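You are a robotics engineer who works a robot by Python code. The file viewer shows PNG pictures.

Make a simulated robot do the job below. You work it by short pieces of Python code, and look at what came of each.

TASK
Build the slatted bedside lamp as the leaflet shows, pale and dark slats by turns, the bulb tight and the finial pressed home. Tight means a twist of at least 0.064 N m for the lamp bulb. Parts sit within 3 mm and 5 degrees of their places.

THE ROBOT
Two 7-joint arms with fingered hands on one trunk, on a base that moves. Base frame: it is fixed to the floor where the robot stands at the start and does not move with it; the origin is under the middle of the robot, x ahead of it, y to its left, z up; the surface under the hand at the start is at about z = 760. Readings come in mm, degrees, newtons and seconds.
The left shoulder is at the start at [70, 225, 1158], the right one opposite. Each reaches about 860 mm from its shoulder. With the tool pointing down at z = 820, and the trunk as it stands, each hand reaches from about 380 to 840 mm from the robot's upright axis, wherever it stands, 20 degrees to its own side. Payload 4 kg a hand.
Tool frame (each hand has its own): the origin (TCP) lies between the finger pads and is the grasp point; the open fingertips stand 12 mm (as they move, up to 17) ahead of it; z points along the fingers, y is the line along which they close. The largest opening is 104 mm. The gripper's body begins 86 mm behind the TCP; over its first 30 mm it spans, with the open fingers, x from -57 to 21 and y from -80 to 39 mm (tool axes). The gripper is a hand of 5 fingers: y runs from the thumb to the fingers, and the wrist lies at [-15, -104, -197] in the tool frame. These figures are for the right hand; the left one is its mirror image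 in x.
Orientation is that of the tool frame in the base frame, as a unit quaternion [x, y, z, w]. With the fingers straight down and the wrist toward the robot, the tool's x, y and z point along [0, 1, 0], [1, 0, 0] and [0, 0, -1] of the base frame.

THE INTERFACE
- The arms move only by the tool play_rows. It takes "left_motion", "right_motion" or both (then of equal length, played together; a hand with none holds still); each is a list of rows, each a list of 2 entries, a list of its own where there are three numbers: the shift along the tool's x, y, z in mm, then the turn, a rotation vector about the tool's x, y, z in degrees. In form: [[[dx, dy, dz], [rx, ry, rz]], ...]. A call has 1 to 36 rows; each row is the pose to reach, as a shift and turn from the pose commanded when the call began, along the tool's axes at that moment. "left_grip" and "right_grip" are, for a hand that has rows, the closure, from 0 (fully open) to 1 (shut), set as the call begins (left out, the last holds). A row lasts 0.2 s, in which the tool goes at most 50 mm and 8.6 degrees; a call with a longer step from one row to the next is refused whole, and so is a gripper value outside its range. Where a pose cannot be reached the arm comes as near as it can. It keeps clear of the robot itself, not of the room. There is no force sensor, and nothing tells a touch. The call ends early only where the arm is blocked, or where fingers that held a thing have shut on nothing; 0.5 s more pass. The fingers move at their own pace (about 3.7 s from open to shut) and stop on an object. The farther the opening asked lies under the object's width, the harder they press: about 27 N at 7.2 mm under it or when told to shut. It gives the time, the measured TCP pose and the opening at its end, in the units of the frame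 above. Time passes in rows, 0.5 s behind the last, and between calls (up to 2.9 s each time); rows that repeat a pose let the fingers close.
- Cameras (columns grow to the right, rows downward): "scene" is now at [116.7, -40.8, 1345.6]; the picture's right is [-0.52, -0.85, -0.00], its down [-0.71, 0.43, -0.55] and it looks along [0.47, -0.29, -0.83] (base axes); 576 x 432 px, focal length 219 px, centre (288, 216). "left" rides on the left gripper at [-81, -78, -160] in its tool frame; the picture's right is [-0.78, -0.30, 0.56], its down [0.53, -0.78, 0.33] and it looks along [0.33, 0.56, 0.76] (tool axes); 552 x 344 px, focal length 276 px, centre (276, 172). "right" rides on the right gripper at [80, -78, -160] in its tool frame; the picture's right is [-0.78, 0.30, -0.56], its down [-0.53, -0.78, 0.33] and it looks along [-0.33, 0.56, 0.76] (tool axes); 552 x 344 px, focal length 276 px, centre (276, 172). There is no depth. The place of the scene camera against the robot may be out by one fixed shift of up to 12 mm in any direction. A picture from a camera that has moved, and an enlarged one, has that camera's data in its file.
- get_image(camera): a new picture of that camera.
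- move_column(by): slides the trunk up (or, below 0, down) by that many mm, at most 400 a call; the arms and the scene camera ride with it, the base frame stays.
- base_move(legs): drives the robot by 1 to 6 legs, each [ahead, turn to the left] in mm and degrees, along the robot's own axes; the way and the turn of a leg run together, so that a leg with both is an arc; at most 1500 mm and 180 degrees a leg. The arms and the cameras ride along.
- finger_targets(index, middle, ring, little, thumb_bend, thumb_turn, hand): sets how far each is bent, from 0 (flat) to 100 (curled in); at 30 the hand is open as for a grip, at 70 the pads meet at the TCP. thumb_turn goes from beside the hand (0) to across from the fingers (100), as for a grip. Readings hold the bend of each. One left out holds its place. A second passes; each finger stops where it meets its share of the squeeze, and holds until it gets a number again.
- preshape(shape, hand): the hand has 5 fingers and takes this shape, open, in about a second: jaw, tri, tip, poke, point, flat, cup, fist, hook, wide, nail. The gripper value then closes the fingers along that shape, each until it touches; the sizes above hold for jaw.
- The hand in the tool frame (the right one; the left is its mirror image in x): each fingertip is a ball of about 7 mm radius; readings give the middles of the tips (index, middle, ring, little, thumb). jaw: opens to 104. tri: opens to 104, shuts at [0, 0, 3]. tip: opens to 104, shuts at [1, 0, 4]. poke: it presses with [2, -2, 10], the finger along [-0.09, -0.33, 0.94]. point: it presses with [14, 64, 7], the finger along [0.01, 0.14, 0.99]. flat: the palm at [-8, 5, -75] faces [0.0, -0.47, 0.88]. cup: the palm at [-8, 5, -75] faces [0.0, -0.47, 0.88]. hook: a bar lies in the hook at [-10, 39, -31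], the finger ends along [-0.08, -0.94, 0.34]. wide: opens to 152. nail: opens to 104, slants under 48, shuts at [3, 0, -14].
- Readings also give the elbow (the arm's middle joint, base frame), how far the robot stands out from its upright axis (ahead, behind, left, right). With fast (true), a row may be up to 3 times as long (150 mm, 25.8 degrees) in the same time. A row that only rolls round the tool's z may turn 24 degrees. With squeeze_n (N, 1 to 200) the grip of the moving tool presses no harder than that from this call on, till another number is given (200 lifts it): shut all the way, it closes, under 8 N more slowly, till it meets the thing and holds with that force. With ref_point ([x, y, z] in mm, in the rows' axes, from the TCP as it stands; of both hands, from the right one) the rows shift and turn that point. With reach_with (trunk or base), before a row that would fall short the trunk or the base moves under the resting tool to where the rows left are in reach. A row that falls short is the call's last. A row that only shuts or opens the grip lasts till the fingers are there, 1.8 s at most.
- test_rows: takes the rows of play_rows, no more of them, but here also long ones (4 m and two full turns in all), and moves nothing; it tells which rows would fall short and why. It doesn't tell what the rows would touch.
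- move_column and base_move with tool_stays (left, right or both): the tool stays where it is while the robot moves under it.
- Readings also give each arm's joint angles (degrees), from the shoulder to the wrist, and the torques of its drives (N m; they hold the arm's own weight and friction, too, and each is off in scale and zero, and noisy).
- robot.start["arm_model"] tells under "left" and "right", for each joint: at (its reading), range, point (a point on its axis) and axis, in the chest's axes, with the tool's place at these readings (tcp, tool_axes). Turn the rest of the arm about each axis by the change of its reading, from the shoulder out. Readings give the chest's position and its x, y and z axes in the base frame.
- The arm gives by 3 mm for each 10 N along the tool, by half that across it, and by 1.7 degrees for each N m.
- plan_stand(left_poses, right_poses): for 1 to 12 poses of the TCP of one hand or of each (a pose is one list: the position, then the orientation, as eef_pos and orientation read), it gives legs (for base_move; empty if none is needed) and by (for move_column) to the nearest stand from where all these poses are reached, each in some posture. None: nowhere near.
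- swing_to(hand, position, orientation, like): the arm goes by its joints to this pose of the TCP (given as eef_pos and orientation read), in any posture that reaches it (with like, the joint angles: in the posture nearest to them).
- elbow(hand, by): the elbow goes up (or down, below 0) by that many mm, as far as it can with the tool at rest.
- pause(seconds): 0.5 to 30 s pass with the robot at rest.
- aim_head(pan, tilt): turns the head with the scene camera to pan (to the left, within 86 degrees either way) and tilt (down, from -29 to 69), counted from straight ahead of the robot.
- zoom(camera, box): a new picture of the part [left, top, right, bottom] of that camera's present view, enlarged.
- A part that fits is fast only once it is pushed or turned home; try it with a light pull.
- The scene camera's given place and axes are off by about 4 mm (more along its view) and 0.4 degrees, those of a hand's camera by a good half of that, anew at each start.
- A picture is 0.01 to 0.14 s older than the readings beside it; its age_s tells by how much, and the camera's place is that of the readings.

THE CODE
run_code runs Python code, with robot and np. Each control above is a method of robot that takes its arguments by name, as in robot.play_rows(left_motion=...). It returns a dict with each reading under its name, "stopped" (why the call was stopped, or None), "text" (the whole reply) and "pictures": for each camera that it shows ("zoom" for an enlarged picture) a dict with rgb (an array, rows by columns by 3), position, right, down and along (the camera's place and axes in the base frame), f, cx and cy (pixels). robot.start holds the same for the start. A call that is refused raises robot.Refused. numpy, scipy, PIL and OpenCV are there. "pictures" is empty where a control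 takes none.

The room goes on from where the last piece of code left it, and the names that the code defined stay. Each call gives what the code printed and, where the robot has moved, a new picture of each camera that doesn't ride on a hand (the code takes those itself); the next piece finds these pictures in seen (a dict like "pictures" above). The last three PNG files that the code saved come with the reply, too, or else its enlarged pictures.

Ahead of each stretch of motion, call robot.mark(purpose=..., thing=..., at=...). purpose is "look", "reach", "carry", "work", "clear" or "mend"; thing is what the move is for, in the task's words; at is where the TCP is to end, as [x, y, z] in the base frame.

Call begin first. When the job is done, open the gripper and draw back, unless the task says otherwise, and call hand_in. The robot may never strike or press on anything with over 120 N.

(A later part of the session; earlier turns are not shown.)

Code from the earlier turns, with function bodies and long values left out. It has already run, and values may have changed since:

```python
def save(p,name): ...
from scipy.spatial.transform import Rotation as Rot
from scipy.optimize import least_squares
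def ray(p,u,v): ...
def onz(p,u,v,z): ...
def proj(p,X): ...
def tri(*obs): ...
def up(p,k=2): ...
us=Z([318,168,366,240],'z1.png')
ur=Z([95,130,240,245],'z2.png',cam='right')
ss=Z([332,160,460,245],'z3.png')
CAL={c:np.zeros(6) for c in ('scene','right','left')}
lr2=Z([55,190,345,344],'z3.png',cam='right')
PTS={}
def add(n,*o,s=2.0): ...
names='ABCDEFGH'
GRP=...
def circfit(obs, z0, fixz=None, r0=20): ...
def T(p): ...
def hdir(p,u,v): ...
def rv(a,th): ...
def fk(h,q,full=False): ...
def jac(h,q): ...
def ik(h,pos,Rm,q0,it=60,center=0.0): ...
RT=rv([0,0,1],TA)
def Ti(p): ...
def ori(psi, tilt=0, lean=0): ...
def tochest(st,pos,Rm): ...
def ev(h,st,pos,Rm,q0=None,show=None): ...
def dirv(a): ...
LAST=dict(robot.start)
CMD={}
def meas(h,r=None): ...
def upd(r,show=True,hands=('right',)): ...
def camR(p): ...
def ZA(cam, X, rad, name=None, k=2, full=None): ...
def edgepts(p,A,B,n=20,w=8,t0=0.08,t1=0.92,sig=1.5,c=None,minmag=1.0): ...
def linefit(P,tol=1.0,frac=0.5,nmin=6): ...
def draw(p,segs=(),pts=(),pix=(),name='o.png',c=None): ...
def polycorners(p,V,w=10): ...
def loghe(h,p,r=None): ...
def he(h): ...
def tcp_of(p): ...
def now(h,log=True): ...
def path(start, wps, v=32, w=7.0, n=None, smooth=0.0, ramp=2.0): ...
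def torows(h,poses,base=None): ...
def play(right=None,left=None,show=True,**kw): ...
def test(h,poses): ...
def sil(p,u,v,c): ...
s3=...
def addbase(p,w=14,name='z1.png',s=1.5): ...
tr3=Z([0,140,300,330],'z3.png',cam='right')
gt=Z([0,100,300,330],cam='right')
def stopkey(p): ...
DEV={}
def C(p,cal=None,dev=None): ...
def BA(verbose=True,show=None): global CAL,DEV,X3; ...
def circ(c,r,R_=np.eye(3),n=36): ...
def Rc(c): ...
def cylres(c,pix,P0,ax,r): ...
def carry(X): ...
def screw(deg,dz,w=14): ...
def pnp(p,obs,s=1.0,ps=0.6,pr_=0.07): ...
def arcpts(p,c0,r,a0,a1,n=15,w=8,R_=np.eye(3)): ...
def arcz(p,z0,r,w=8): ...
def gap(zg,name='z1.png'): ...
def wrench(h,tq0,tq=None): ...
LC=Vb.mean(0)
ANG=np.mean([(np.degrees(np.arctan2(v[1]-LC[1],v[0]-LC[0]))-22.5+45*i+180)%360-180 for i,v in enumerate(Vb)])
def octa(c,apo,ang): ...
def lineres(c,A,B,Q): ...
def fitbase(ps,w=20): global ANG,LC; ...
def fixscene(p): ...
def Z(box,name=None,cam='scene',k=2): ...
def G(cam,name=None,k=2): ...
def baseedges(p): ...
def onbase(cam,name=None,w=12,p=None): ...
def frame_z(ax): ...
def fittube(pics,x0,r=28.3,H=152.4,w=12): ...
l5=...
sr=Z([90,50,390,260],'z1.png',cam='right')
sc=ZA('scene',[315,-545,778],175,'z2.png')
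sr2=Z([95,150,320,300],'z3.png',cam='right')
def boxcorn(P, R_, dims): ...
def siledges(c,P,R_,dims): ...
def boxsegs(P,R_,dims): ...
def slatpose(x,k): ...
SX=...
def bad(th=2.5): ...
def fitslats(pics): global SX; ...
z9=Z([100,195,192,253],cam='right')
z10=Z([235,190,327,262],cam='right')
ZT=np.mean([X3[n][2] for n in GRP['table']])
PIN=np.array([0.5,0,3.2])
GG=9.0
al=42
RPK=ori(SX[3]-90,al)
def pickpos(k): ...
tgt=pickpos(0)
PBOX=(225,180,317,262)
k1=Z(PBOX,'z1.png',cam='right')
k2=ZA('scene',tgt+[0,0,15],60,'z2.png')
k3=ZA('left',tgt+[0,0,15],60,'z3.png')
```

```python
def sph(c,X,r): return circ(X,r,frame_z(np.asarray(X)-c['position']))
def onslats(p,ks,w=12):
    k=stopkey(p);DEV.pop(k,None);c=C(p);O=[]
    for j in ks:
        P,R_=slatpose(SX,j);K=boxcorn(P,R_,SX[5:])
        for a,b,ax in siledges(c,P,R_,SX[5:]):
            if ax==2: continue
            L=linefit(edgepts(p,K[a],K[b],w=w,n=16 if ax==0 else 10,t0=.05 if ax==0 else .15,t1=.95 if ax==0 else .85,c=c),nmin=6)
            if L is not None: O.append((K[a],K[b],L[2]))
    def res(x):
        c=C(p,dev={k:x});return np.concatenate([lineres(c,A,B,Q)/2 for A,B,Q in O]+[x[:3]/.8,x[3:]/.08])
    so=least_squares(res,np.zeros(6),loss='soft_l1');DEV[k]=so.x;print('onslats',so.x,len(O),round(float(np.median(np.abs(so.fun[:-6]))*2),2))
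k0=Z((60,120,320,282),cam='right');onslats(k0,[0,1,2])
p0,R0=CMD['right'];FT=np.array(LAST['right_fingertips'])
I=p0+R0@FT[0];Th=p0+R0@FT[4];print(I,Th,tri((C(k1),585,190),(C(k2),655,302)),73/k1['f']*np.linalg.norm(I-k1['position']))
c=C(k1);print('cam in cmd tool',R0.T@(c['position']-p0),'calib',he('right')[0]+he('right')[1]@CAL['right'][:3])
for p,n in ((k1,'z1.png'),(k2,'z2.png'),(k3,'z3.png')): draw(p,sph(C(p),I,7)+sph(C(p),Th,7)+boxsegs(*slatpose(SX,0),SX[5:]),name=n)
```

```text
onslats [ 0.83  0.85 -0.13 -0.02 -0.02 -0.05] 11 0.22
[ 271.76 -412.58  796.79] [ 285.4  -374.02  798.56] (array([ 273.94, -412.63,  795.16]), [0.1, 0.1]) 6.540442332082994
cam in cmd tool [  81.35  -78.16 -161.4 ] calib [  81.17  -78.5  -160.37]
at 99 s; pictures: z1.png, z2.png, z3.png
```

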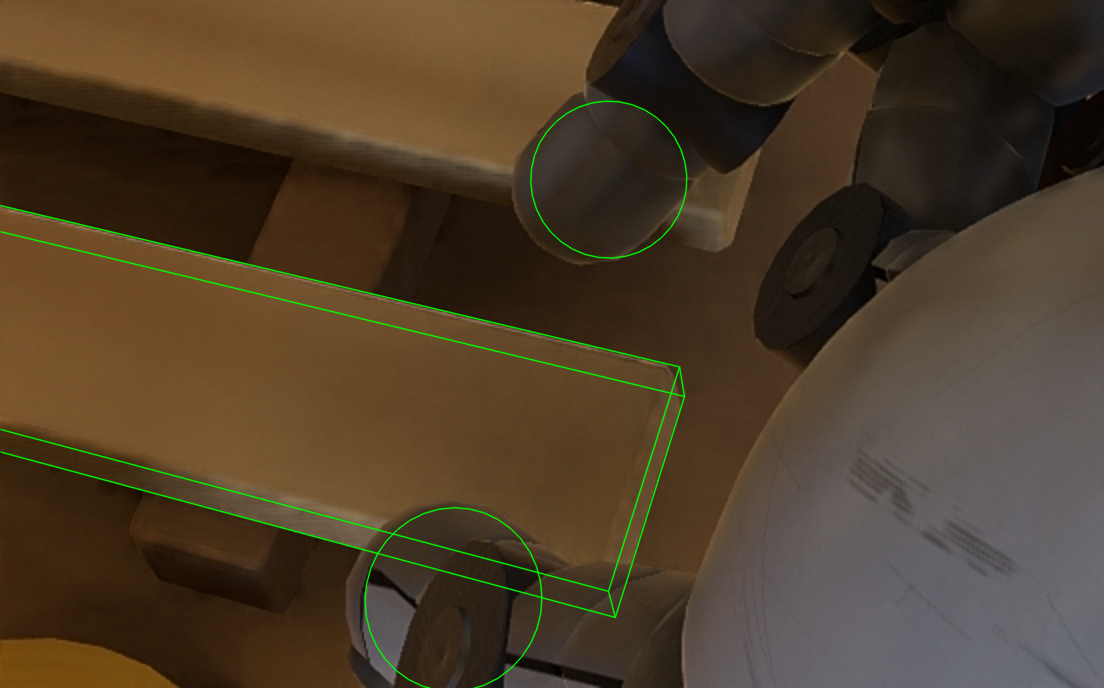

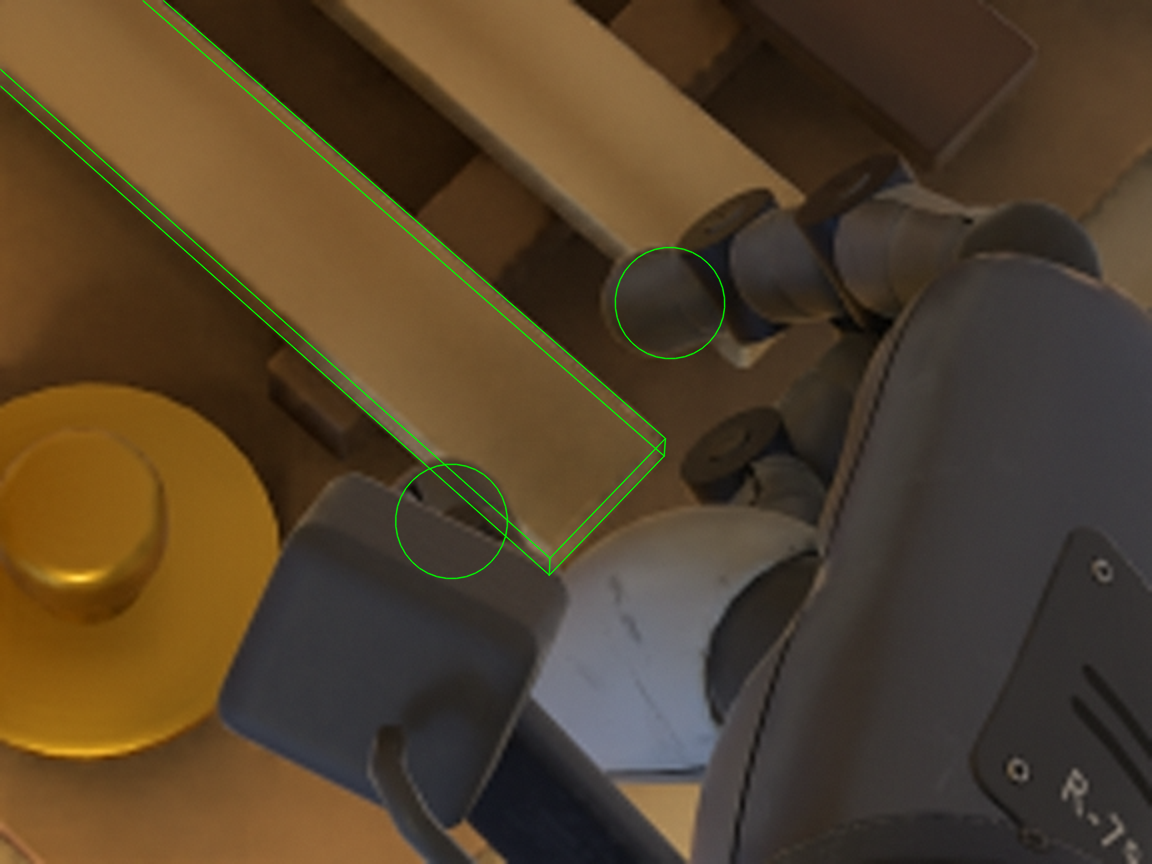

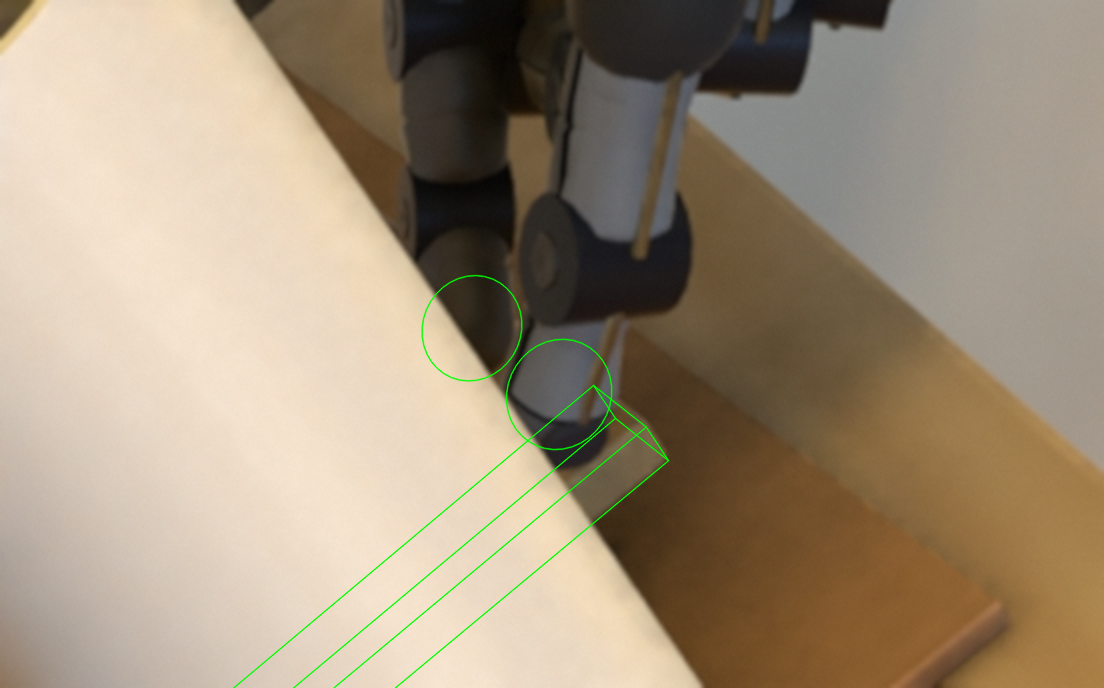

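```python
PIN=np.array([-0.2,0,3.5])
def pick(k,sq=20):
    tgt=pickpos(k);side=-RPK[:,1]*1.3
    play(right=path(CMD['right'],[(tgt+side+[0,0,11],RPK),(tgt+side,RPK)],v=8),show=False)
    a=Z(PBOX,'z1.png',cam='right')
    play(right=[(tgt,RPK)]*4,right_grip=1.0,squeeze_n=sq)
    print(LAST['right_fingertips'][0],LAST['right_fingertips'][4])
SBOX=(45,130,315,298)
pick(0)
k4=Z(SBOX,cam='right');onslats(k4,[1,2]);_=draw(k4,boxsegs(*slatpose(SX,0),SX[5:])+boxsegs(*slatpose(SX,1),SX[5:]),name='z2.png');k5=ZA('left',pickpos(0),50,'z3.png')
```

```text
t=101.7 right at [ 277.79 -392.11  781.72] err [ 0.57  0.76 -0.18] [0.09 0.06 0.19] w=16.1
   q=[-12.5, 19.9, -41.8, 83.4, -55.0, -61.6, 163.0] tq=[2.05, 2.37, 1.12, 4.85, -0.77, -0.32, -0.01] elbowT=[  28. -285. 1087.] chestz=1398.5
[0.5, 14.1, 3.9] [-0.9, -15.7, 1.6]
onslats [0.12 1.11 0.99 0.01 0.07 0.89] 5 1.62
at 102 s; pictures: scene, z1.png, z2.png, z3.png
```

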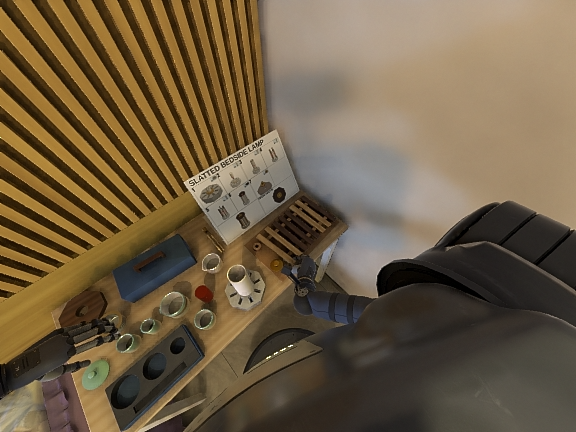

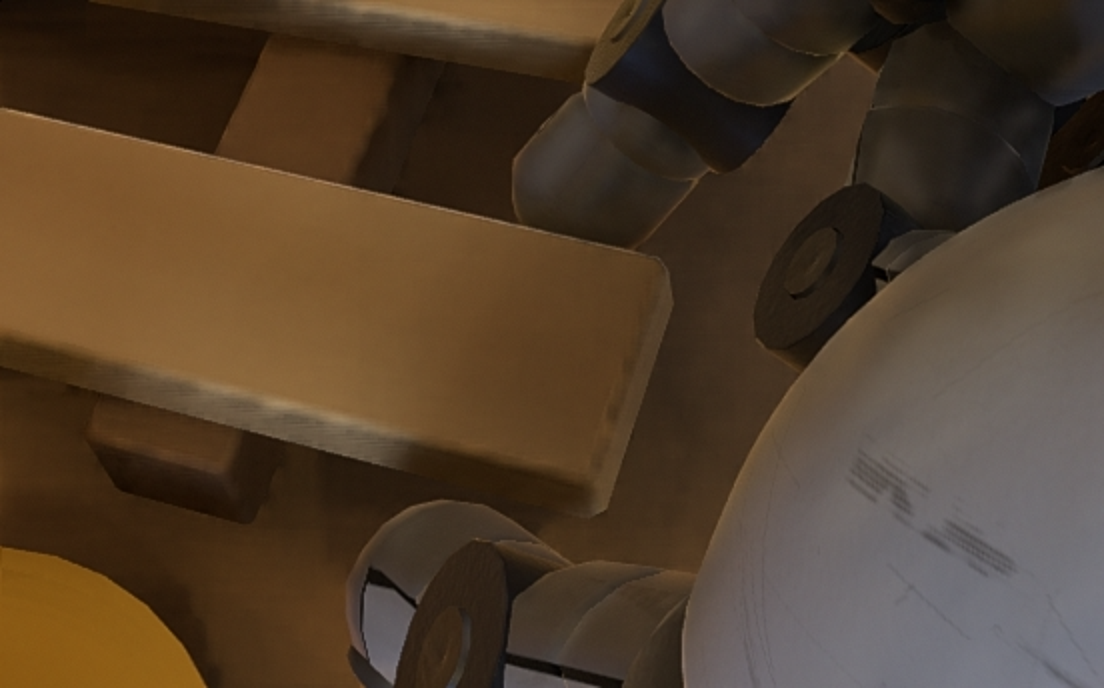

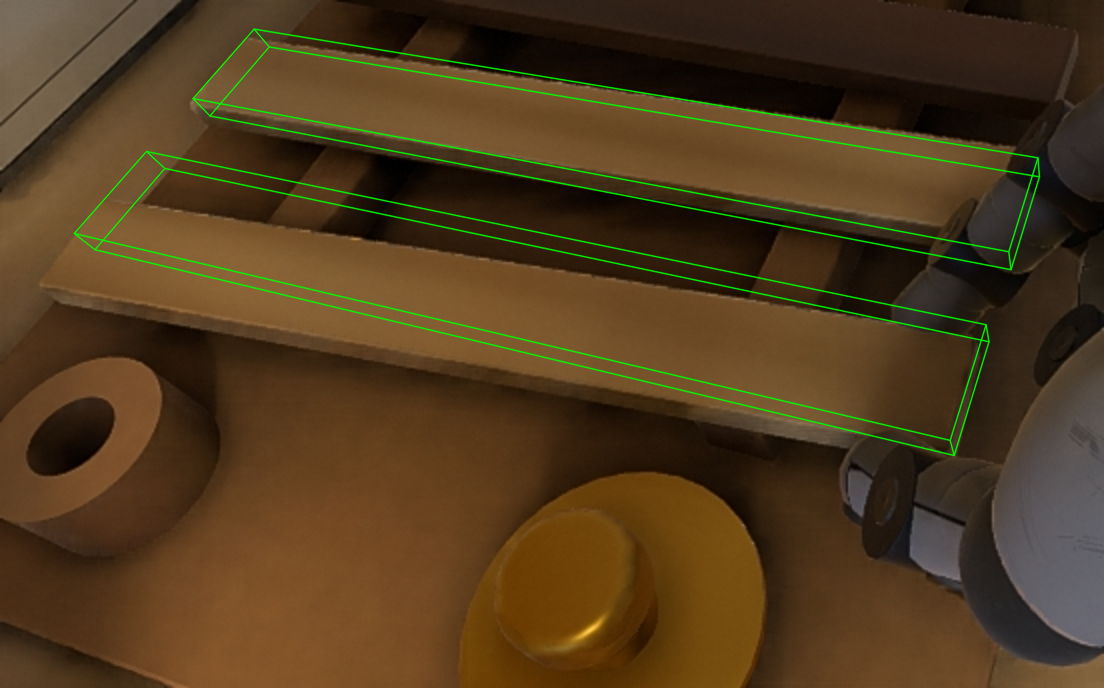

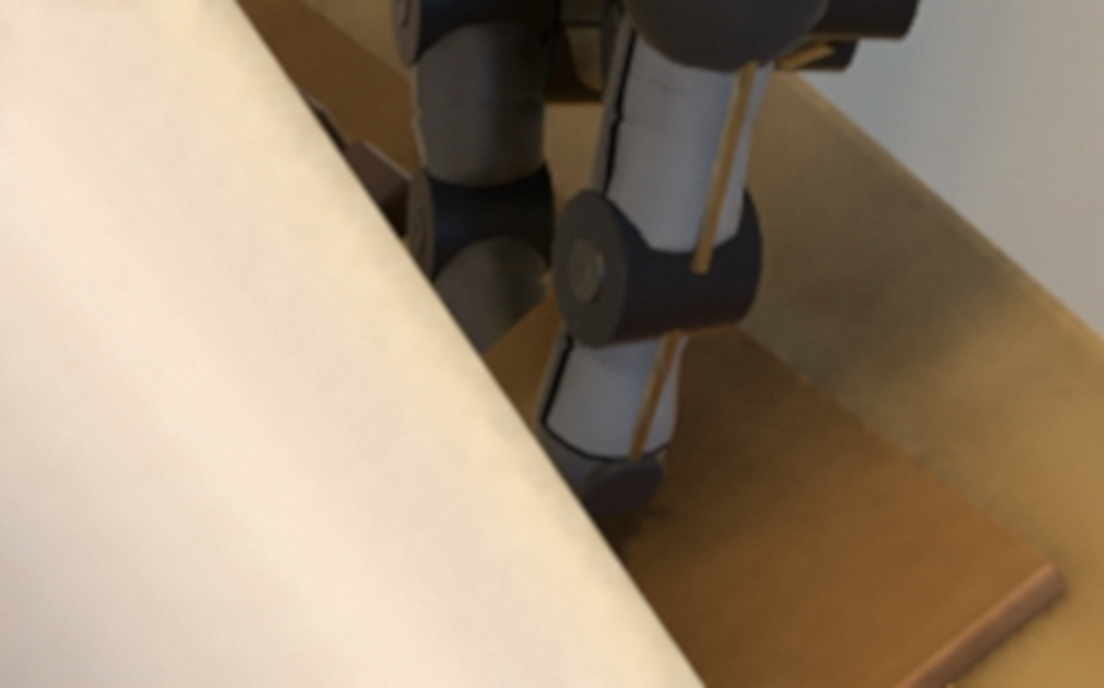

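```python
DIM=np.array([190.5,22.2,7.8]);RR=1.5
def inner(P,R_,dim,rr): return P+R_[:,0]*rr,R_,np.asarray(dim)-2*rr
def slatobs(p,P,R_,w,dim=None,rr=None,tl=(.04,.96),occ=None):
    dim=DIM if dim is None else dim;rr=RR if rr is None else rr
    c=C(p);I=inner(P,R_,dim,rr);K=boxcorn(*I);ctr=P+R_[:,0]*dim[0]/2;O=[]
    for a,b,ax in siledges(c,*I):
        if ax==2: continue
        A,B=K[a],K[b];n=np.cross(A-c['position'],B-c['position']);n/=np.linalg.norm(n)
        sg=1 if n@(A-ctr)>0 else -1
        wp=w*c['f']/((A+B)/2-c['position']).dot(c['along'])
        wp=float(np.clip(wp,4,45))
        E=edgepts(p,A+sg*n*rr,B+sg*n*rr,w=wp,n=30 if ax==0 else 9,t0=tl[0] if ax==0 else .1,t1=tl[1] if ax==0 else .9,c=c,minmag=.8)
        if occ is not None and len(E): E=np.array([e for e in E if not occ(c,e,A,B)])
        L=linefit(E,nmin=7 if ax==0 else 6,frac=.3)
        if L is not None: O.append(dict(p=p,c=c,a=a,b=b,ax=ax,sg=sg,Q=L[2],D=np.array([ray(c,*q)[1] for q in L[2]])))
    return O
def slatres(O,P,R_,dim=None,rr=None):
    dim=DIM if dim is None else dim;rr=RR if rr is None else rr
    K=boxcorn(*inner(P,R_,dim,rr));out=[]
    for o in O:
        A,B=K[o['a']],K[o['b']];N=np.cross(o['D'],B-A);N/=np.linalg.norm(N,axis=1)[:,None]
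        out.append(-o['sg']*(N@(A-o['c']['position']))-rr)
    return out
pics=[us,ur,lr2,tr3,s3,sc,sr,sr2,ss,gt,k0,k3,l5]
OO={k:sum([slatobs(p,*slatpose(SX,k),1.5) for p in pics],[]) for k in (0,1,5,6)}
so=least_squares(lambda x:np.concatenate(sum([slatres(OO[k],*slatpose(x,k),x[5:8],x[8]) for k in OO],[])),list(SX[:5])+list(DIM)+[RR],loss='cauchy',f_scale=.2);print(so.x,np.median(np.abs(so.fun)))
```

```text
[ 270.71 -390.56  779.23  -19.45   37.42  190.02   22.08    6.62    0.57] 0.11261526540013383
at 102 s; pictures: none, as the robot has not moved
```

```python
SX[:5]=so.x[:5];DIM=np.array([190.2,22.1,7.7]);RR=1.4
def fitslat(pics,P,R_,ws=(5,2.5,1.2),prior=None,sp=(1.5,1.5,1.5),sr_=(4,4,4),names_=None,verbose=True,tl=(.04,.96),occ=None):
    # prior: (P,R); sp: sigma of the pinch point in the slat's axes; sr_: sigma of the turns about them
    P0,R0=prior or (P,R_);g=np.array([GG,0,0])
    def pose(x):
        Rn=R0@Rot.from_rotvec(np.radians(x[3:])).as_matrix();return P0+R0@(g+x[:3])-Rn@g,Rn
    x=np.concatenate([R0.T@(P+R_@g-P0)-g,np.degrees(Rot.from_matrix(R0.T@R_).as_rotvec())])
    for w in ws:
        O=sum([slatobs(p,*pose(x),w,tl=tl,occ=occ) for p in pics],[])
        def res(x):
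            r=slatres(O,*pose(x));r=np.concatenate([[e[:len(e)//2].mean(),e[len(e)//2:].mean()] for e in r])/0.15
            f=max(1.5,w/2.5/0.3);r=np.sign(r)*f*np.sqrt(np.log1p((r/f)**2))
            return np.concatenate([r,x[:3]/sp,x[3:]/sr_])
        so=least_squares(res,x);x=so.x
    P,R_=pose(x);cov=np.linalg.inv(so.jac.T@so.jac)
    tip=lambda x:pose(x)[0]+pose(x)[1][:,0]*DIM[0]
    Jt=np.stack([(tip(x+np.eye(6)[i]*.01)-tip(x))/.01 for i in range(6)],1)
    if verbose:
        print('slat: change',x,'tip',tip(x),'sd',np.sqrt(np.diag(Jt@cov@Jt.T)),'rot sd',np.sqrt(np.diag(cov))[3:])
        print('   ',[(o['p']['cam'][0],o['ax'],len(e),round(float(e.mean()),2)) for o,e in zip(O,slatres(O,P,R_))])
    for p,n in zip(pics,names_ or []):
        if n: draw(p,boxsegs(P,R_,DIM),pix=[q for o in O if o['p'] is p for q in o['Q']],name=n)
    return P,R_
DEV.pop(stopkey(k4),None)
k6=Z((20,40,400,277),cam='right');onslats(k6,[2,3,4,5,6],w=8)
k7=ZA('scene',slatpose(SX,0)[0]+90*dirv(-19.5),110)
P,R_=slatpose(SX,0);Rg=rv([0,0,1],np.radians(4.3))@R_
Pg,Rg=fitslat([k4,k7],P+R_[:,0]*GG-Rg[:,0]*GG,Rg)
def tocam(p,P,R_): c=C(p);A=Rc(c);return A.T@(P-c['position']),A.T@R_
def fromcam(p,P,R_): c=C(p);A=Rc(c);return c['position']+A@P,A@R_
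HC=tocam(k4,Pg,Rg)
robot.mark(purpose='carry',thing='pale slat',at=[347,-239,975])
play(right=path(CMD['right'],[(CMD['right'][0]+[0,0,40],RPK)],v=14))
k8=Z(SBOX,cam='right');P,R_=fromcam(k8,*HC);k9=ZA('scene',P+90*R_[:,0],110)
P,R_=fitslat([k8,k9],P,R_,names_=['z1.png','z2.png']);print(LAST['right_fingertips'])
```

```text
onslats [ 1.09  0.32 -1.34  0.06  0.01 -0.03] 18 0.45
slat: change [-0. -0. -0.  0.  0. -0.] tip [ 454.1  -440.93  779.23] sd [0.47 0.76 0.8 ] rot sd [3.58 0.45 0.39]
    [('r', 0, 29, -0.72), ('r', 1, 9, 0.95), ('r', 1, 9, -0.75), ('s', 0, 27, -0.46), ('s', 1, 9, 0.79), ('s', 1, 8, -0.95)]
t=103.0 right at [ 277.82 -393.1   822.65] err [ 0.6  -0.23  0.75] [0.09 0.09 0.31] w=15.8
   q=[-15.3, 22.2, -40.1, 93.7, -51.9, -65.2, 156.2] tq=[1.84, 2.41, 1.16, 5.51, -0.9, -0.15, 0.05] elbowT=[  14. -298. 1093.] chestz=1398.5
slat: change [-0. -0.  0.  0. -0. -0.] tip [ 455.48 -442.57  819.3 ] sd [0.8  2.68 6.21] rot sd [3.6  2.03 0.96]
    [('r', 0, 15, 0.01), ('r', 0, 10, -0.04), ('r', 1, 7, 0.21), ('s', 0, 10, -0.08), ('s', 0, 9, -0.79), ('s', 1, 9, 0.19)]
[[0.5, 14.1, 3.9], [-8.8, -3.4, -58.5], [-24.6, -4.3, -66.6], [-37.1, -5.5, -69.9], [0.4, -16.2, 1.4]]
at 103 s; pictures: scene, z1.png, z2.png
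```

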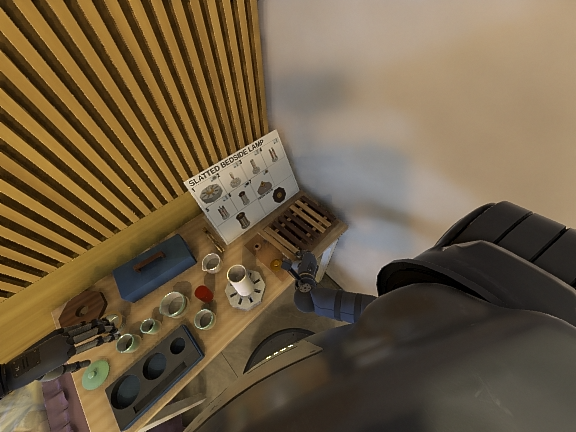

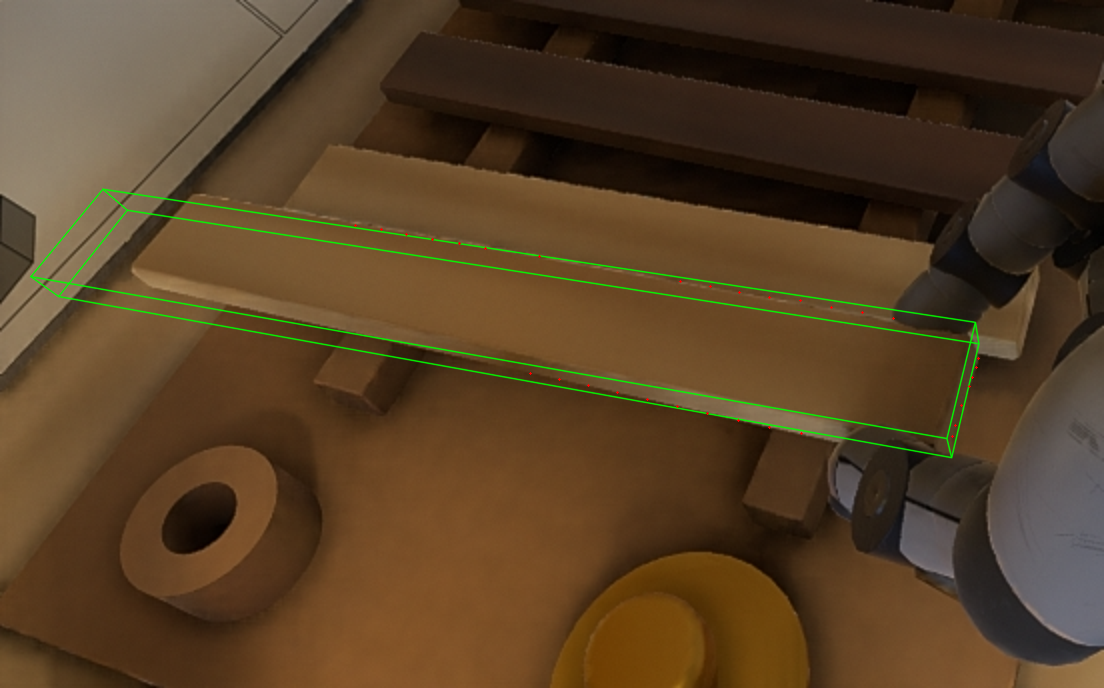

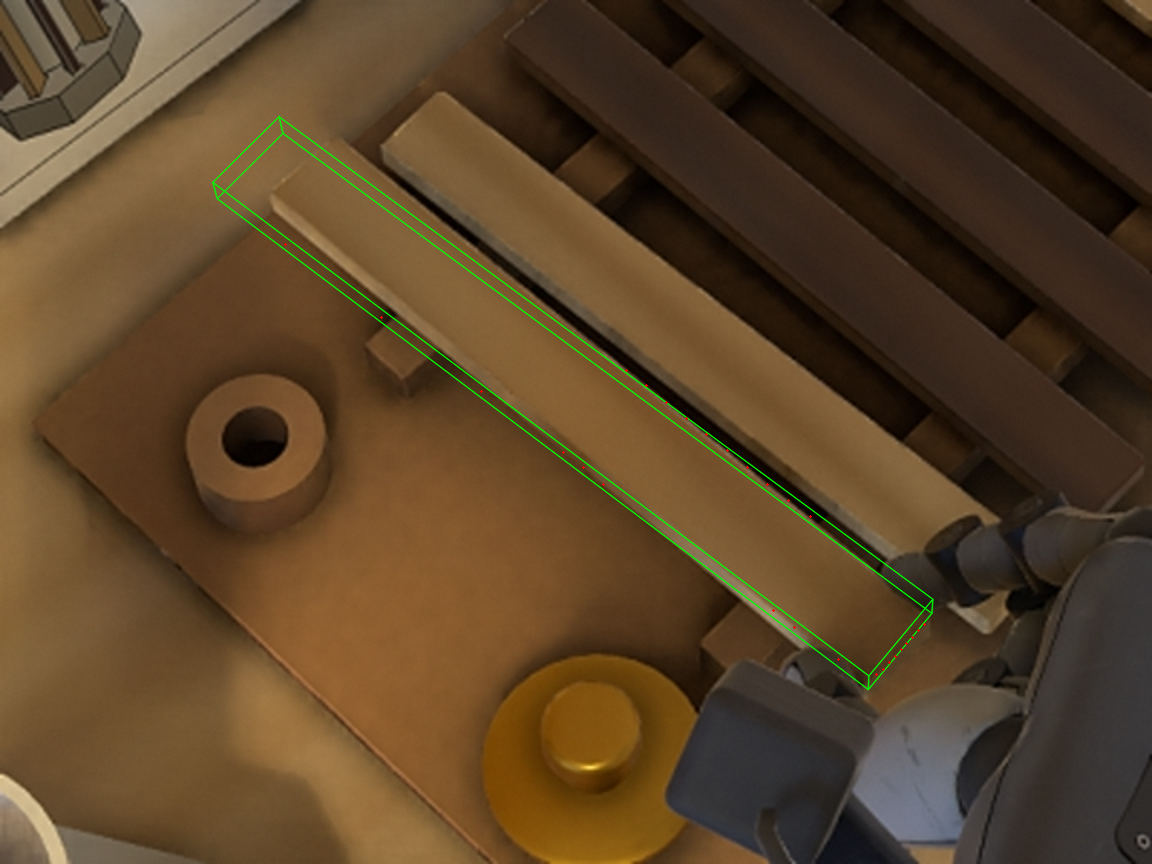

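```python
import inspect
def fitslat(pics,P,R_,ws=(5,2.5,1.2),prior=None,sp=(1.5,1.5,1.5),sr_=(4,15,4),names_=None,verbose=True,tl=(.04,.96),occ=None):
    P0,R0=prior or (P,R_);g=np.array([GG,0,0])
    def pose(x):
        Rn=R0@Rot.from_rotvec(np.radians(x[3:])).as_matrix();return P0+R0@(g+x[:3])-Rn@g,Rn
    x=np.concatenate([R0.T@(P+R_@g-P0)-g,np.degrees(Rot.from_matrix(R0.T@R_).as_rotvec())])
    for w in ws:
        O=sum([slatobs(p,*pose(x),w,tl=tl,occ=occ) for p in pics],[])
        def res(d):
            y=x+d
            r=slatres(O,*pose(y));r=np.concatenate([[e[:len(e)//2].mean(),e[len(e)//2:].mean()] for e in r])/0.15
            f=max(2,w/2.5/0.3);r=np.sign(r)*f*np.sqrt(np.log1p((r/f)**2))
            return np.concatenate([r,y[:3]/sp,y[3:]/sr_])
        so=least_squares(res,np.zeros(6),diff_step=None,jac='3-point');x=x+so.x
    P,R_=pose(x);cov=np.linalg.inv(so.jac.T@so.jac)
    tip=lambda x:pose(x)[0]+pose(x)[1][:,0]*DIM[0]
    Jt=np.stack([(tip(x+np.eye(6)[i]*.01)-tip(x))/.01 for i in range(6)],1)
    if verbose:
        print('slat: change',x,'tip',tip(x),'sd',np.sqrt(np.diag(Jt@cov@Jt.T)),'rot sd',np.sqrt(np.diag(cov))[3:])
        print('   ',[(o['p']['cam'][0],o['ax'],len(e),round(float(e.mean()),2)) for o,e in zip(O,slatres(O,P,R_))])
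    for p,n in zip(pics,names_ or []):
        if n: draw(p,boxsegs(P,R_,DIM),pix=[q for o in O if o['p'] is p for q in o['Q']],name=n)
    return P,R_
def pivot(P,R_,deg):
    Rn=R_@rv([0,1,0],np.radians(deg));return P+R_[:,0]*GG-Rn[:,0]*GG,Rn
def intool(P,R_,h='right'):
    p0,R0=CMD[h];a=R0.T@R_[:,0];w=R0.T@R_[:,1]
    return 'end in tool',R0.T@(P-p0),'alpha',round(np.degrees(np.arctan2(a[2],a[0])),2),'side',round(np.degrees(np.arcsin(a[1])),2),'width axis',np.round(w,3).tolist(),'pinch in slat',R_.T@(p0+R0@PIN-P)
Pg,Rg=fitslat([k4,k7],Pg,Rg)
P,R_=pivot(*fromcam(k8,*HC),15)
P,R_=fitslat([k8,k9],P,R_,names_=['z1.png','z2.png']);print(*intool(P,R_));print('height at far rail',(P+R_[:,0]*147)[2])
```

```text
slat: change [-1.    1.9   0.17 -2.73  0.19 -0.13] tip [ 453.51 -439.23  778.83] sd [0.14 0.17 0.19] rot sd [1.38 0.2  0.11]
    [('r', 0, 28, -0.02), ('r', 0, 28, 0.18), ('r', 1, 9, 0.04), ('r', 1, 9, 0.06), ('s', 0, 29, 0.12), ('s', 0, 30, -0.03), ('s', 1, 9, -0.12), ('s', 1, 8, -0.14)]
slat: change [ -0.6    2.38   0.93   3.78 -13.32  -2.6 ] tip [ 452.97 -449.28  814.77] sd [0.24 0.21 0.23] rot sd [1.23 0.25 0.2 ]
    [('r', 0, 14, -0.03), ('r', 0, 27, -0.2), ('r', 1, 6, 0.11), ('r', 1, 9, 0.0), ('s', 0, 28, -0.09), ('s', 0, 27, 0.12), ('s', 1, 8, -0.07)]
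end in tool [-4.92 -0.72 -2.82] alpha 43.79 side -1.39 width axis [0.023, -0.998, -0.059] pinch in slat [ 7.76 -0.98 -1.24]
height at far rail 816.1146556453206
at 103 s; pictures: z1.png, z2.png
```

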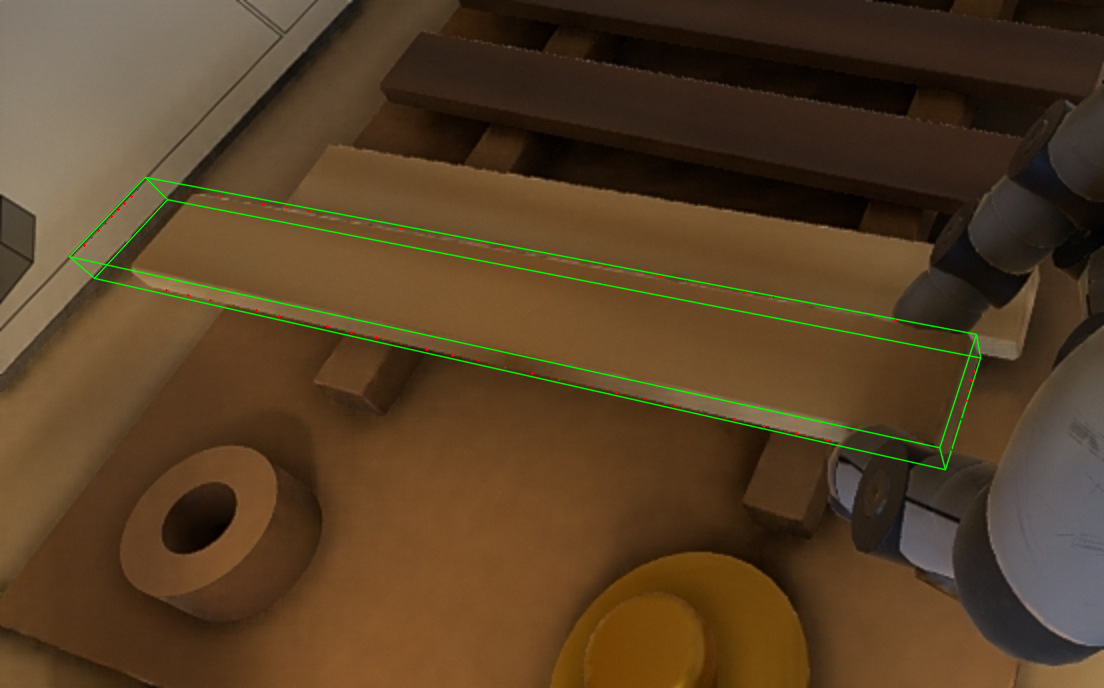

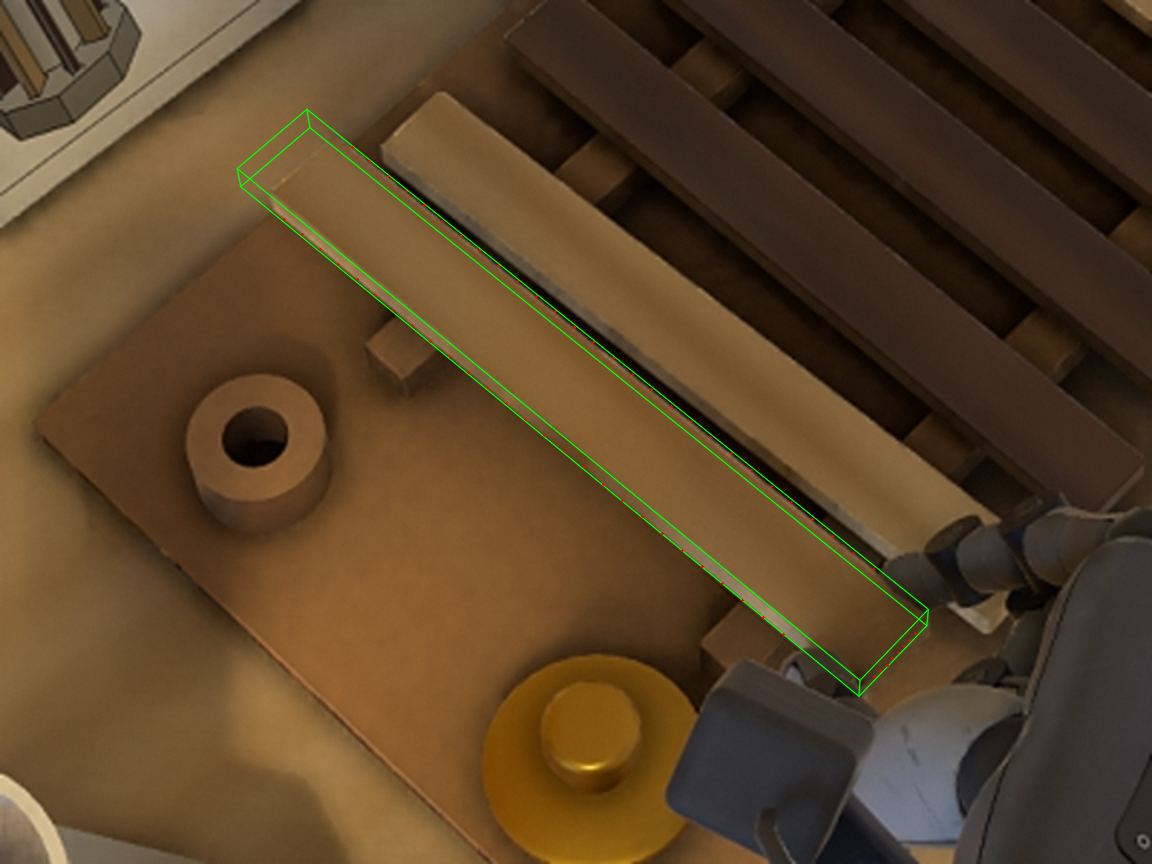

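```python
print(tri((C(k8),132,268),(C(k9),271,199)))
P2,R2=pivot(P,R_,6.5)
P,R_=fitslat([k8,k9],P2,R2,ws=(2.5,1.5,1.2),names_=['z1.png']);print(*intool(P,R_));print('height at far rail',(P+R_[:,0]*147)[2])
k10=Z(SBOX,cam='right');_=draw(k10,boxsegs(P,R_,DIM),name='z2.png')
```

```text
(array([ 447.76, -438.75,  812.71]), [0.8, 0.8])
slat: change [-0.79  1.02  1.86 -8.32 -0.74 -2.36] tip [ 449.35 -453.68  798.79] sd [0.2  0.29 0.54] rot sd [1.93 0.15 0.12]
    [('r', 0, 15, 0.06), ('r', 0, 18, -0.59), ('r', 1, 6, 0.05), ('s', 0, 29, -0.04), ('s', 0, 29, 0.15), ('s', 1, 8, -0.06), ('s', 1, 6, -0.07)]
end in tool [-3.32 -1.92 -5.29] alpha 49.5 side 0.58 width axis [-0.061, -0.996, 0.066] pinch in slat [ 8.73 -1.52 -3.49]
height at far rail 804.428167783907
at 103 s; pictures: z1.png, z2.png
```

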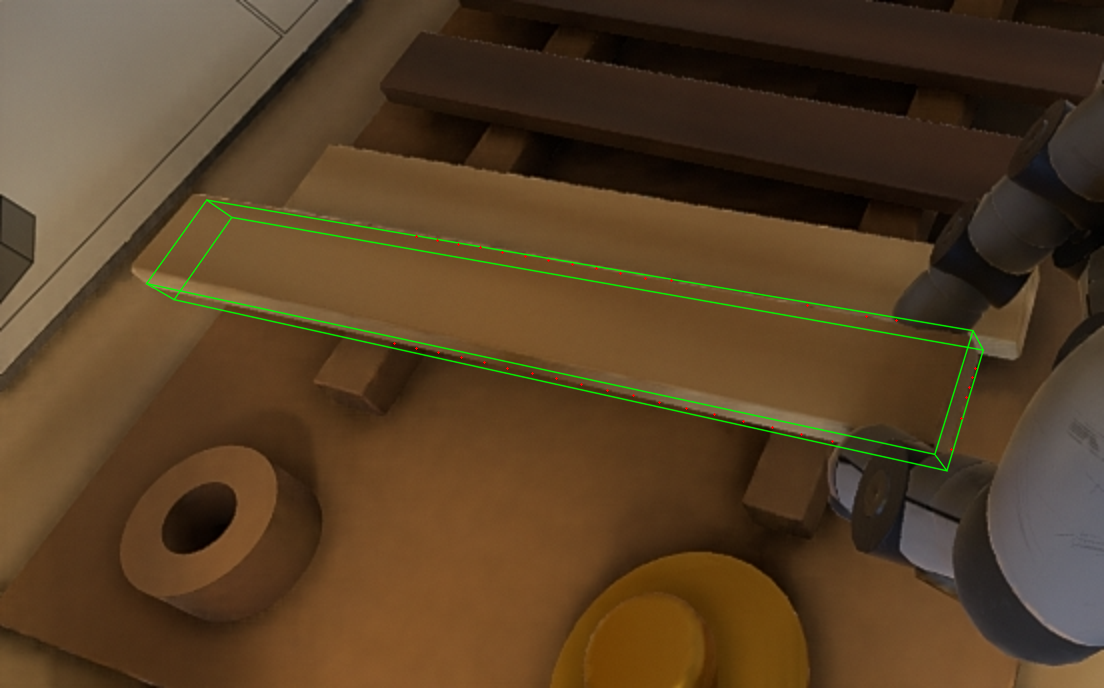

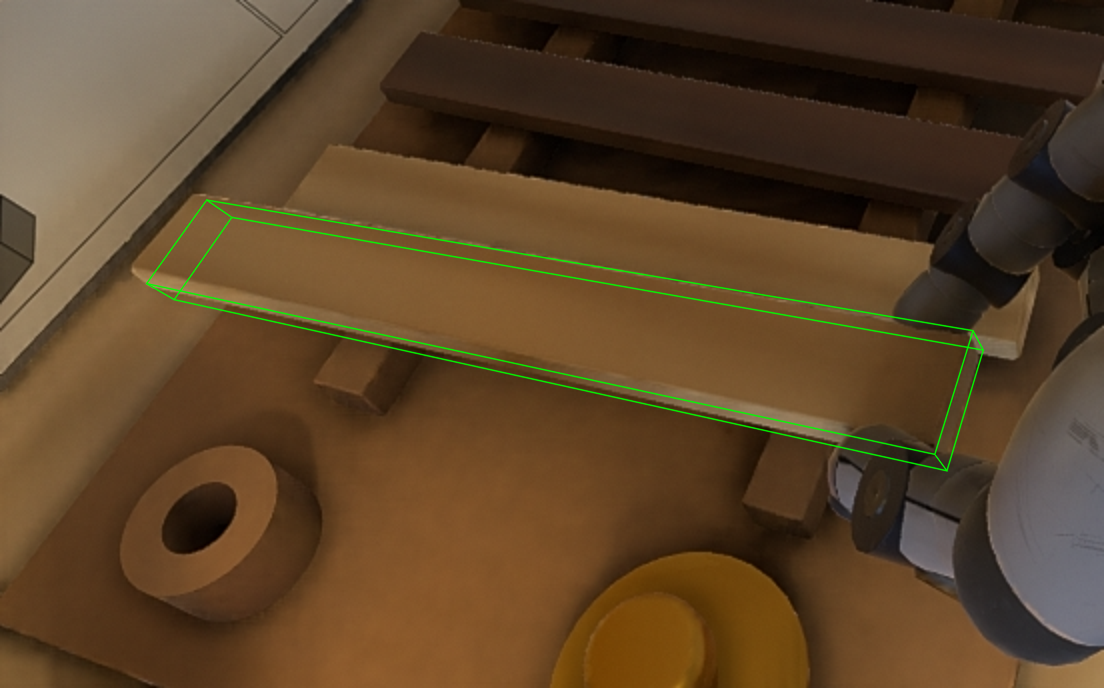

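```python
P,R_=fitslat([k8,k9],*pivot(P,R_@rv([1,0,0],np.radians(6)),-3.2),ws=(2.5,1.5,1.0));print(*intool(P,R_))
from scipy.interpolate import PchipInterpolator
def slotpose(az,psi,h=0.0,out=0.0):
    # slat pose (top end centre, axes) with its foot h above the base's top; width axis = -tool y
    a=np.array([0,0,-1.]);w=-dirv(psi);R_=np.stack([a,w,np.cross(a,w)],1)
    return LC+dirv(az)*(45.15+out)+[0,0,h+DIM[0]],R_
def handfor(SP,HT_):
    R_=SP[1]@HT_[1].T;return SP[0]-R_@HT_[0],R_
def totool(P,R_): p0,R0=CMD['right'];return R0.T@(P-p0),R0.T@R_
def ppath(start,end,ps0,ps1,knots,v=36,w=7.8,ramp=2.5):
    # knots: (u,pos,psi,tilt); ps0/ps1 = (psi,tilt) nominal at the ends
    U=[0]+[k[0] for k in knots]+[1];Y=[list(start[0])+list(ps0)]+[list(k[1])+list(k[2:]) for k in knots]+[list(end[0])+list(ps1)]
    f=PchipInterpolator(U,np.array(Y));u=np.linspace(0,1,241);y=f(u)
    d0=Rot.from_matrix(ori(*ps0).T@start[1]).as_rotvec();d1=Rot.from_matrix(ori(*ps1).T@end[1]).as_rotvec()
    wps=[(q[:3],ori(q[3],q[4])@Rot.from_rotvec(d0*(1-min(1,t/.7))+d1*min(1,t/.7)).as_matrix()) for q,t in zip(y,u)]
    return path(start,wps[1:],v=v,w=w,ramp=ramp)
HS=np.array([[0,18,3,8],[0,-18,3,9],[3,28,-12,10],[5,36,-35,11],[10,25,-68,15],[0,-24,-18,11],[0,-30,-58,21],[-12,22,-24,13],[-12,5,-22,10],[-30,22,-27,13],[-30,5,-26,10],[-46,15,-38,13],[-45,15,-75,16],[-20,15,-72,22],[-5,-20,-105,32],[-30,-20,-105,30],[-15,-65,-145,42],[-15,-104,-197,52],[84,-85,-169,33],[45,-82,-165,14]],float)
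LF=[X3[n] for n in ('lfBL','lfmid','lf1t')];LFN=np.cross(LF[1]-LF[0],LF[2]-LF[0]);LFN/=np.linalg.norm(LFN);LFN*=np.sign(LFN[2])
PLACED=[]
def dcyl(X,c,r,z1):
    a=np.linalg.norm(X[:,:2]-np.asarray(c)[:2],axis=1)-r;b=X[:,2]-z1
    return np.where((a>0)&(b>0),np.hypot(a,b),np.maximum(a,b))
def dbox(X,P,R_,dim):
    q=np.abs((X-P)@R_-[dim[0]/2,0,0])-np.asarray(dim)/2;return np.linalg.norm(np.maximum(q,0),axis=1)+np.minimum(q.max(1),0)
SD=22.0
def obst(X):
    XT=X@RT
    d=dict(tube=dcyl(X,LC,28.4,LC[2]+152.4),base=dcyl(X,LC,71,LC[2]),wall=XT[:,1]+567,leaf=np.where(XT[:,1]<-100,(X-LF[0])@LFN,999),fin=np.minimum(dcyl(X,X3['fin'],12,795),dcyl(X,X3['fin'],26,775)),
           table=np.hypot(np.maximum(0,362-XT[:,0]),np.maximum(0,X[:,2]-762.5)),can=dcyl(X,[504,-155],26,850),jug=dcyl(X,[553,-275],45,815))
    if PLACED: d['slats']=np.min([dbox(X,*slotpose(a,a,-SD),DIM) for a in PLACED],0)
    return d
def clear(poses,HT_=None):
    best={}
    for i,(p,R_) in enumerate(poses):
        G_={'hand':(p+HS[:,:3]@R_.T,HS[:,3])}
        if HT_ is not None:
            q=np.array([[s,w,t] for s in np.linspace(0,DIM[0],14) for w in (-11,11) for t in (-3.9,3.9)]);G_['slat']=(p+(HT_[0]+q@HT_[1].T)@R_.T,0)
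        for g,(X,r) in G_.items():
            for n,d in obst(X).items():
                m_=float((d-r).min())
                if m_<best.get((g,n),(40,))[0]: best[g,n]=(round(m_,1),i)
    print('clear',{a+'-'+b:v for (a,b),v in best.items()});return best
HT_=totool(P,R_)
az=ANG-45;psi=az+180
def carrypath(az,psi,HT_,h=12,out=12,mid=None):
    end=handfor(slotpose(az,psi,h,out),HT_);p0=CMD['right'][0];ps0=(SX[3]-90,al);t1=np.degrees(np.arctan2(HT_[1][2,0],HT_[1][0,0]))-90
    m_=Ti([400,-270,1000]) if mid is None else mid
    pre=end[0]+dirv(az)*45+[0,0,18]
    f=lambda u:ps0[0]+(psi-ps0[0])*u
    return ppath(CMD['right'],end,ps0,(psi,t1),[(.12,np.r_[p0[:2],max(p0[2]+25,840)],f(.01),al-3),(.35,np.r_[(p0[:2]*.4+m_[:2]*.6),975],f(.2),al-50),(.6,m_+[0,0,10],f(.62),t1),(.85,pre,f(.95),t1)])
pp=carrypath(az,psi,HT_);clear(pp,HT_);test('right',pp)
```

```text
slat: change [-0.42  0.54  1.44  0.66  0.47  0.86] tip [ 450.99 -450.96  808.9 ] sd [0.25 0.23 0.25] rot sd [1.29 0.23 0.13]
    [('r', 0, 18, 0.05), ('r', 0, 28, -0.33), ('r', 1, 6, 0.03), ('r', 1, 9, -0.01), ('s', 0, 29, -0.1), ('s', 0, 28, 0.12), ('s', 1, 8, -0.02)]
end in tool [-2.88 -2.31 -6.29] alpha 46.75 side -0.24 width axis [0.016, -1.0, -0.021] pinch in slat [ 8.96 -2.47 -4.7 ]
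clear {'hand-fin': (39.6, 0), 'slat-fin': (24.4, 12), 'slat-base': (12.0, 33), 'hand-tube': (34.0, 33), 'slat-tube': (17.9, 33)}
34 rows: right hand would fall short: row 29, 30, 31, 32, 33, 34 (row 29: the arm would meet the robot's body; short by 8.0 mm and 113.0 degrees; another posture of the arm reaches the last pose; with reach_with the robot looks for a place from which the rows are in reach)
right fingertips at the last pose, as now bent (base frame): [[402.0, -271.0, 985.0], [370.0, -295.0, 1038.0], [377.0, -294.0, 1054.0], [383.0, -294.0, 1065.0], [406.0, -301.0, 987.0]]
at 103 s; pictures: scene
```

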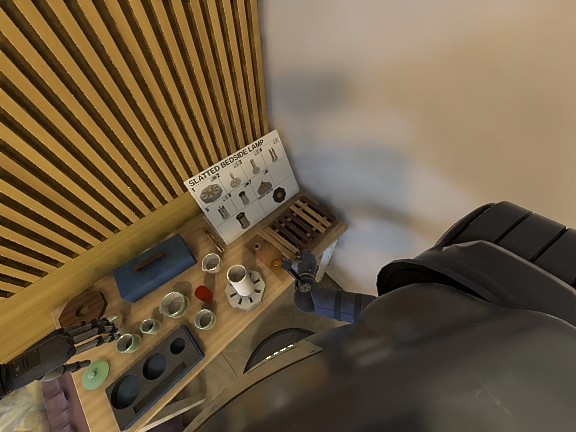

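```python
k11=ZA('left',CMD['right'][0],50);_=draw(k11,boxsegs(P,R_,DIM),name='z1.png');save(k11,'z2.png');Z(PBOX,'z3.png',cam='right')
CH=np.array([89.5,0,1398.]);CR=rv([0,0,1],np.radians(-34.87))
def sim(h,poses,every=3,center=0.0):
    q=np.array(LAST[h+'_joint angles'])
    for i,(p,R_) in enumerate(poses):
        q,e,mg,P_=ik(h,CR.T@(p-CH),CR.T@R_,q,center=center,it=12 if center else 60)
        if i%every==0 or i==len(poses)-1: print(i,np.round(q),round(e,3),'el',np.round(T(CR@P_[3]+CH)),'wr',np.round(T(CR@P_[5]+CH)))
sim('right',pp,2)
```

```text
0 [-15.  23. -40.  96. -51. -66. 154.] 0.001 el [  14. -298. 1096.] wr [ 260. -159.  967.]
2 [-15.  28. -39. 109. -38. -73. 134.] 0.0 el [  14. -326. 1106.] wr [ 273. -172. 1032.]
4 [-10.  32. -39. 119. -24. -84. 114.] 0.0 el [  36. -353. 1113.] wr [ 296. -184. 1092.]
6 [ -3.  34. -40. 124. -15. -94.  97.] 0.0 el [  67. -370. 1117.] wr [ 318. -187. 1136.]
8 [   4.   35.  -43.  126.  -10. -103.   82.] 0.0 el [  98. -382. 1123.] wr [ 333. -183. 1165.]
10 [   9.   37.  -48.  127.   -9. -105.   70.] 0.0 el [ 119. -395. 1132.] wr [ 336. -177. 1176.]
12 [  12.   40.  -54.  129.   -9. -104.   60.] 0.0 el [ 129. -410. 1144.] wr [ 327. -173. 1179.]
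14 [  15.   44.  -60.  131.  -12. -100.   50.] 0.0 el [ 132. -426. 1159.] wr [ 310. -173. 1178.]
16 [ 16.  49. -66. 133. -15. -93.  42.] 0.0 el [ 126. -446. 1179.] wr [ 287. -180. 1174.]
18 [ 17.  56. -71. 136. -20. -82.  36.] 0.0 el [ 114. -469. 1207.] wr [ 263. -199. 1169.]
20 [ 17.  64. -74. 137. -24. -67.  31.] 0.0 el [  98. -492. 1245.] wr [ 244. -230. 1165.]
22 [ 19.  72. -76. 136. -25. -47.  28.] 0.0 el [  85. -510. 1287.] wr [ 239. -270. 1164.]
24 [ 26.  74. -78. 131. -17. -29.  17.] 0.0 el [  91. -515. 1302.] wr [ 264. -297. 1163.]
26 [ 45.  71. -92. 125.   5. -15.  -7.] 0.001 el [ 130. -516. 1308.] wr [ 311. -310. 1163.]
28 [  76.   60. -122.  116.   28.   -1.  -24.] 0.0 el [ 218. -505. 1344.] wr [ 373. -307. 1162.]
30 [  91.   42. -139.  106.   30.   14.  -21.] 0.001 el [ 308. -460. 1388.] wr [ 433. -290. 1160.]
32 [  91.   35. -142.  104.   26.   20.  -22.] 0.0 el [ 339. -432. 1387.] wr [ 442. -266. 1145.]
33 [  90.   35. -142.  104.   26.   19.  -22.] 0.0 el [ 339. -432. 1382.] wr [ 438. -262. 1142.]
at 103 s; pictures: z1.png, z2.png, z3.png
```

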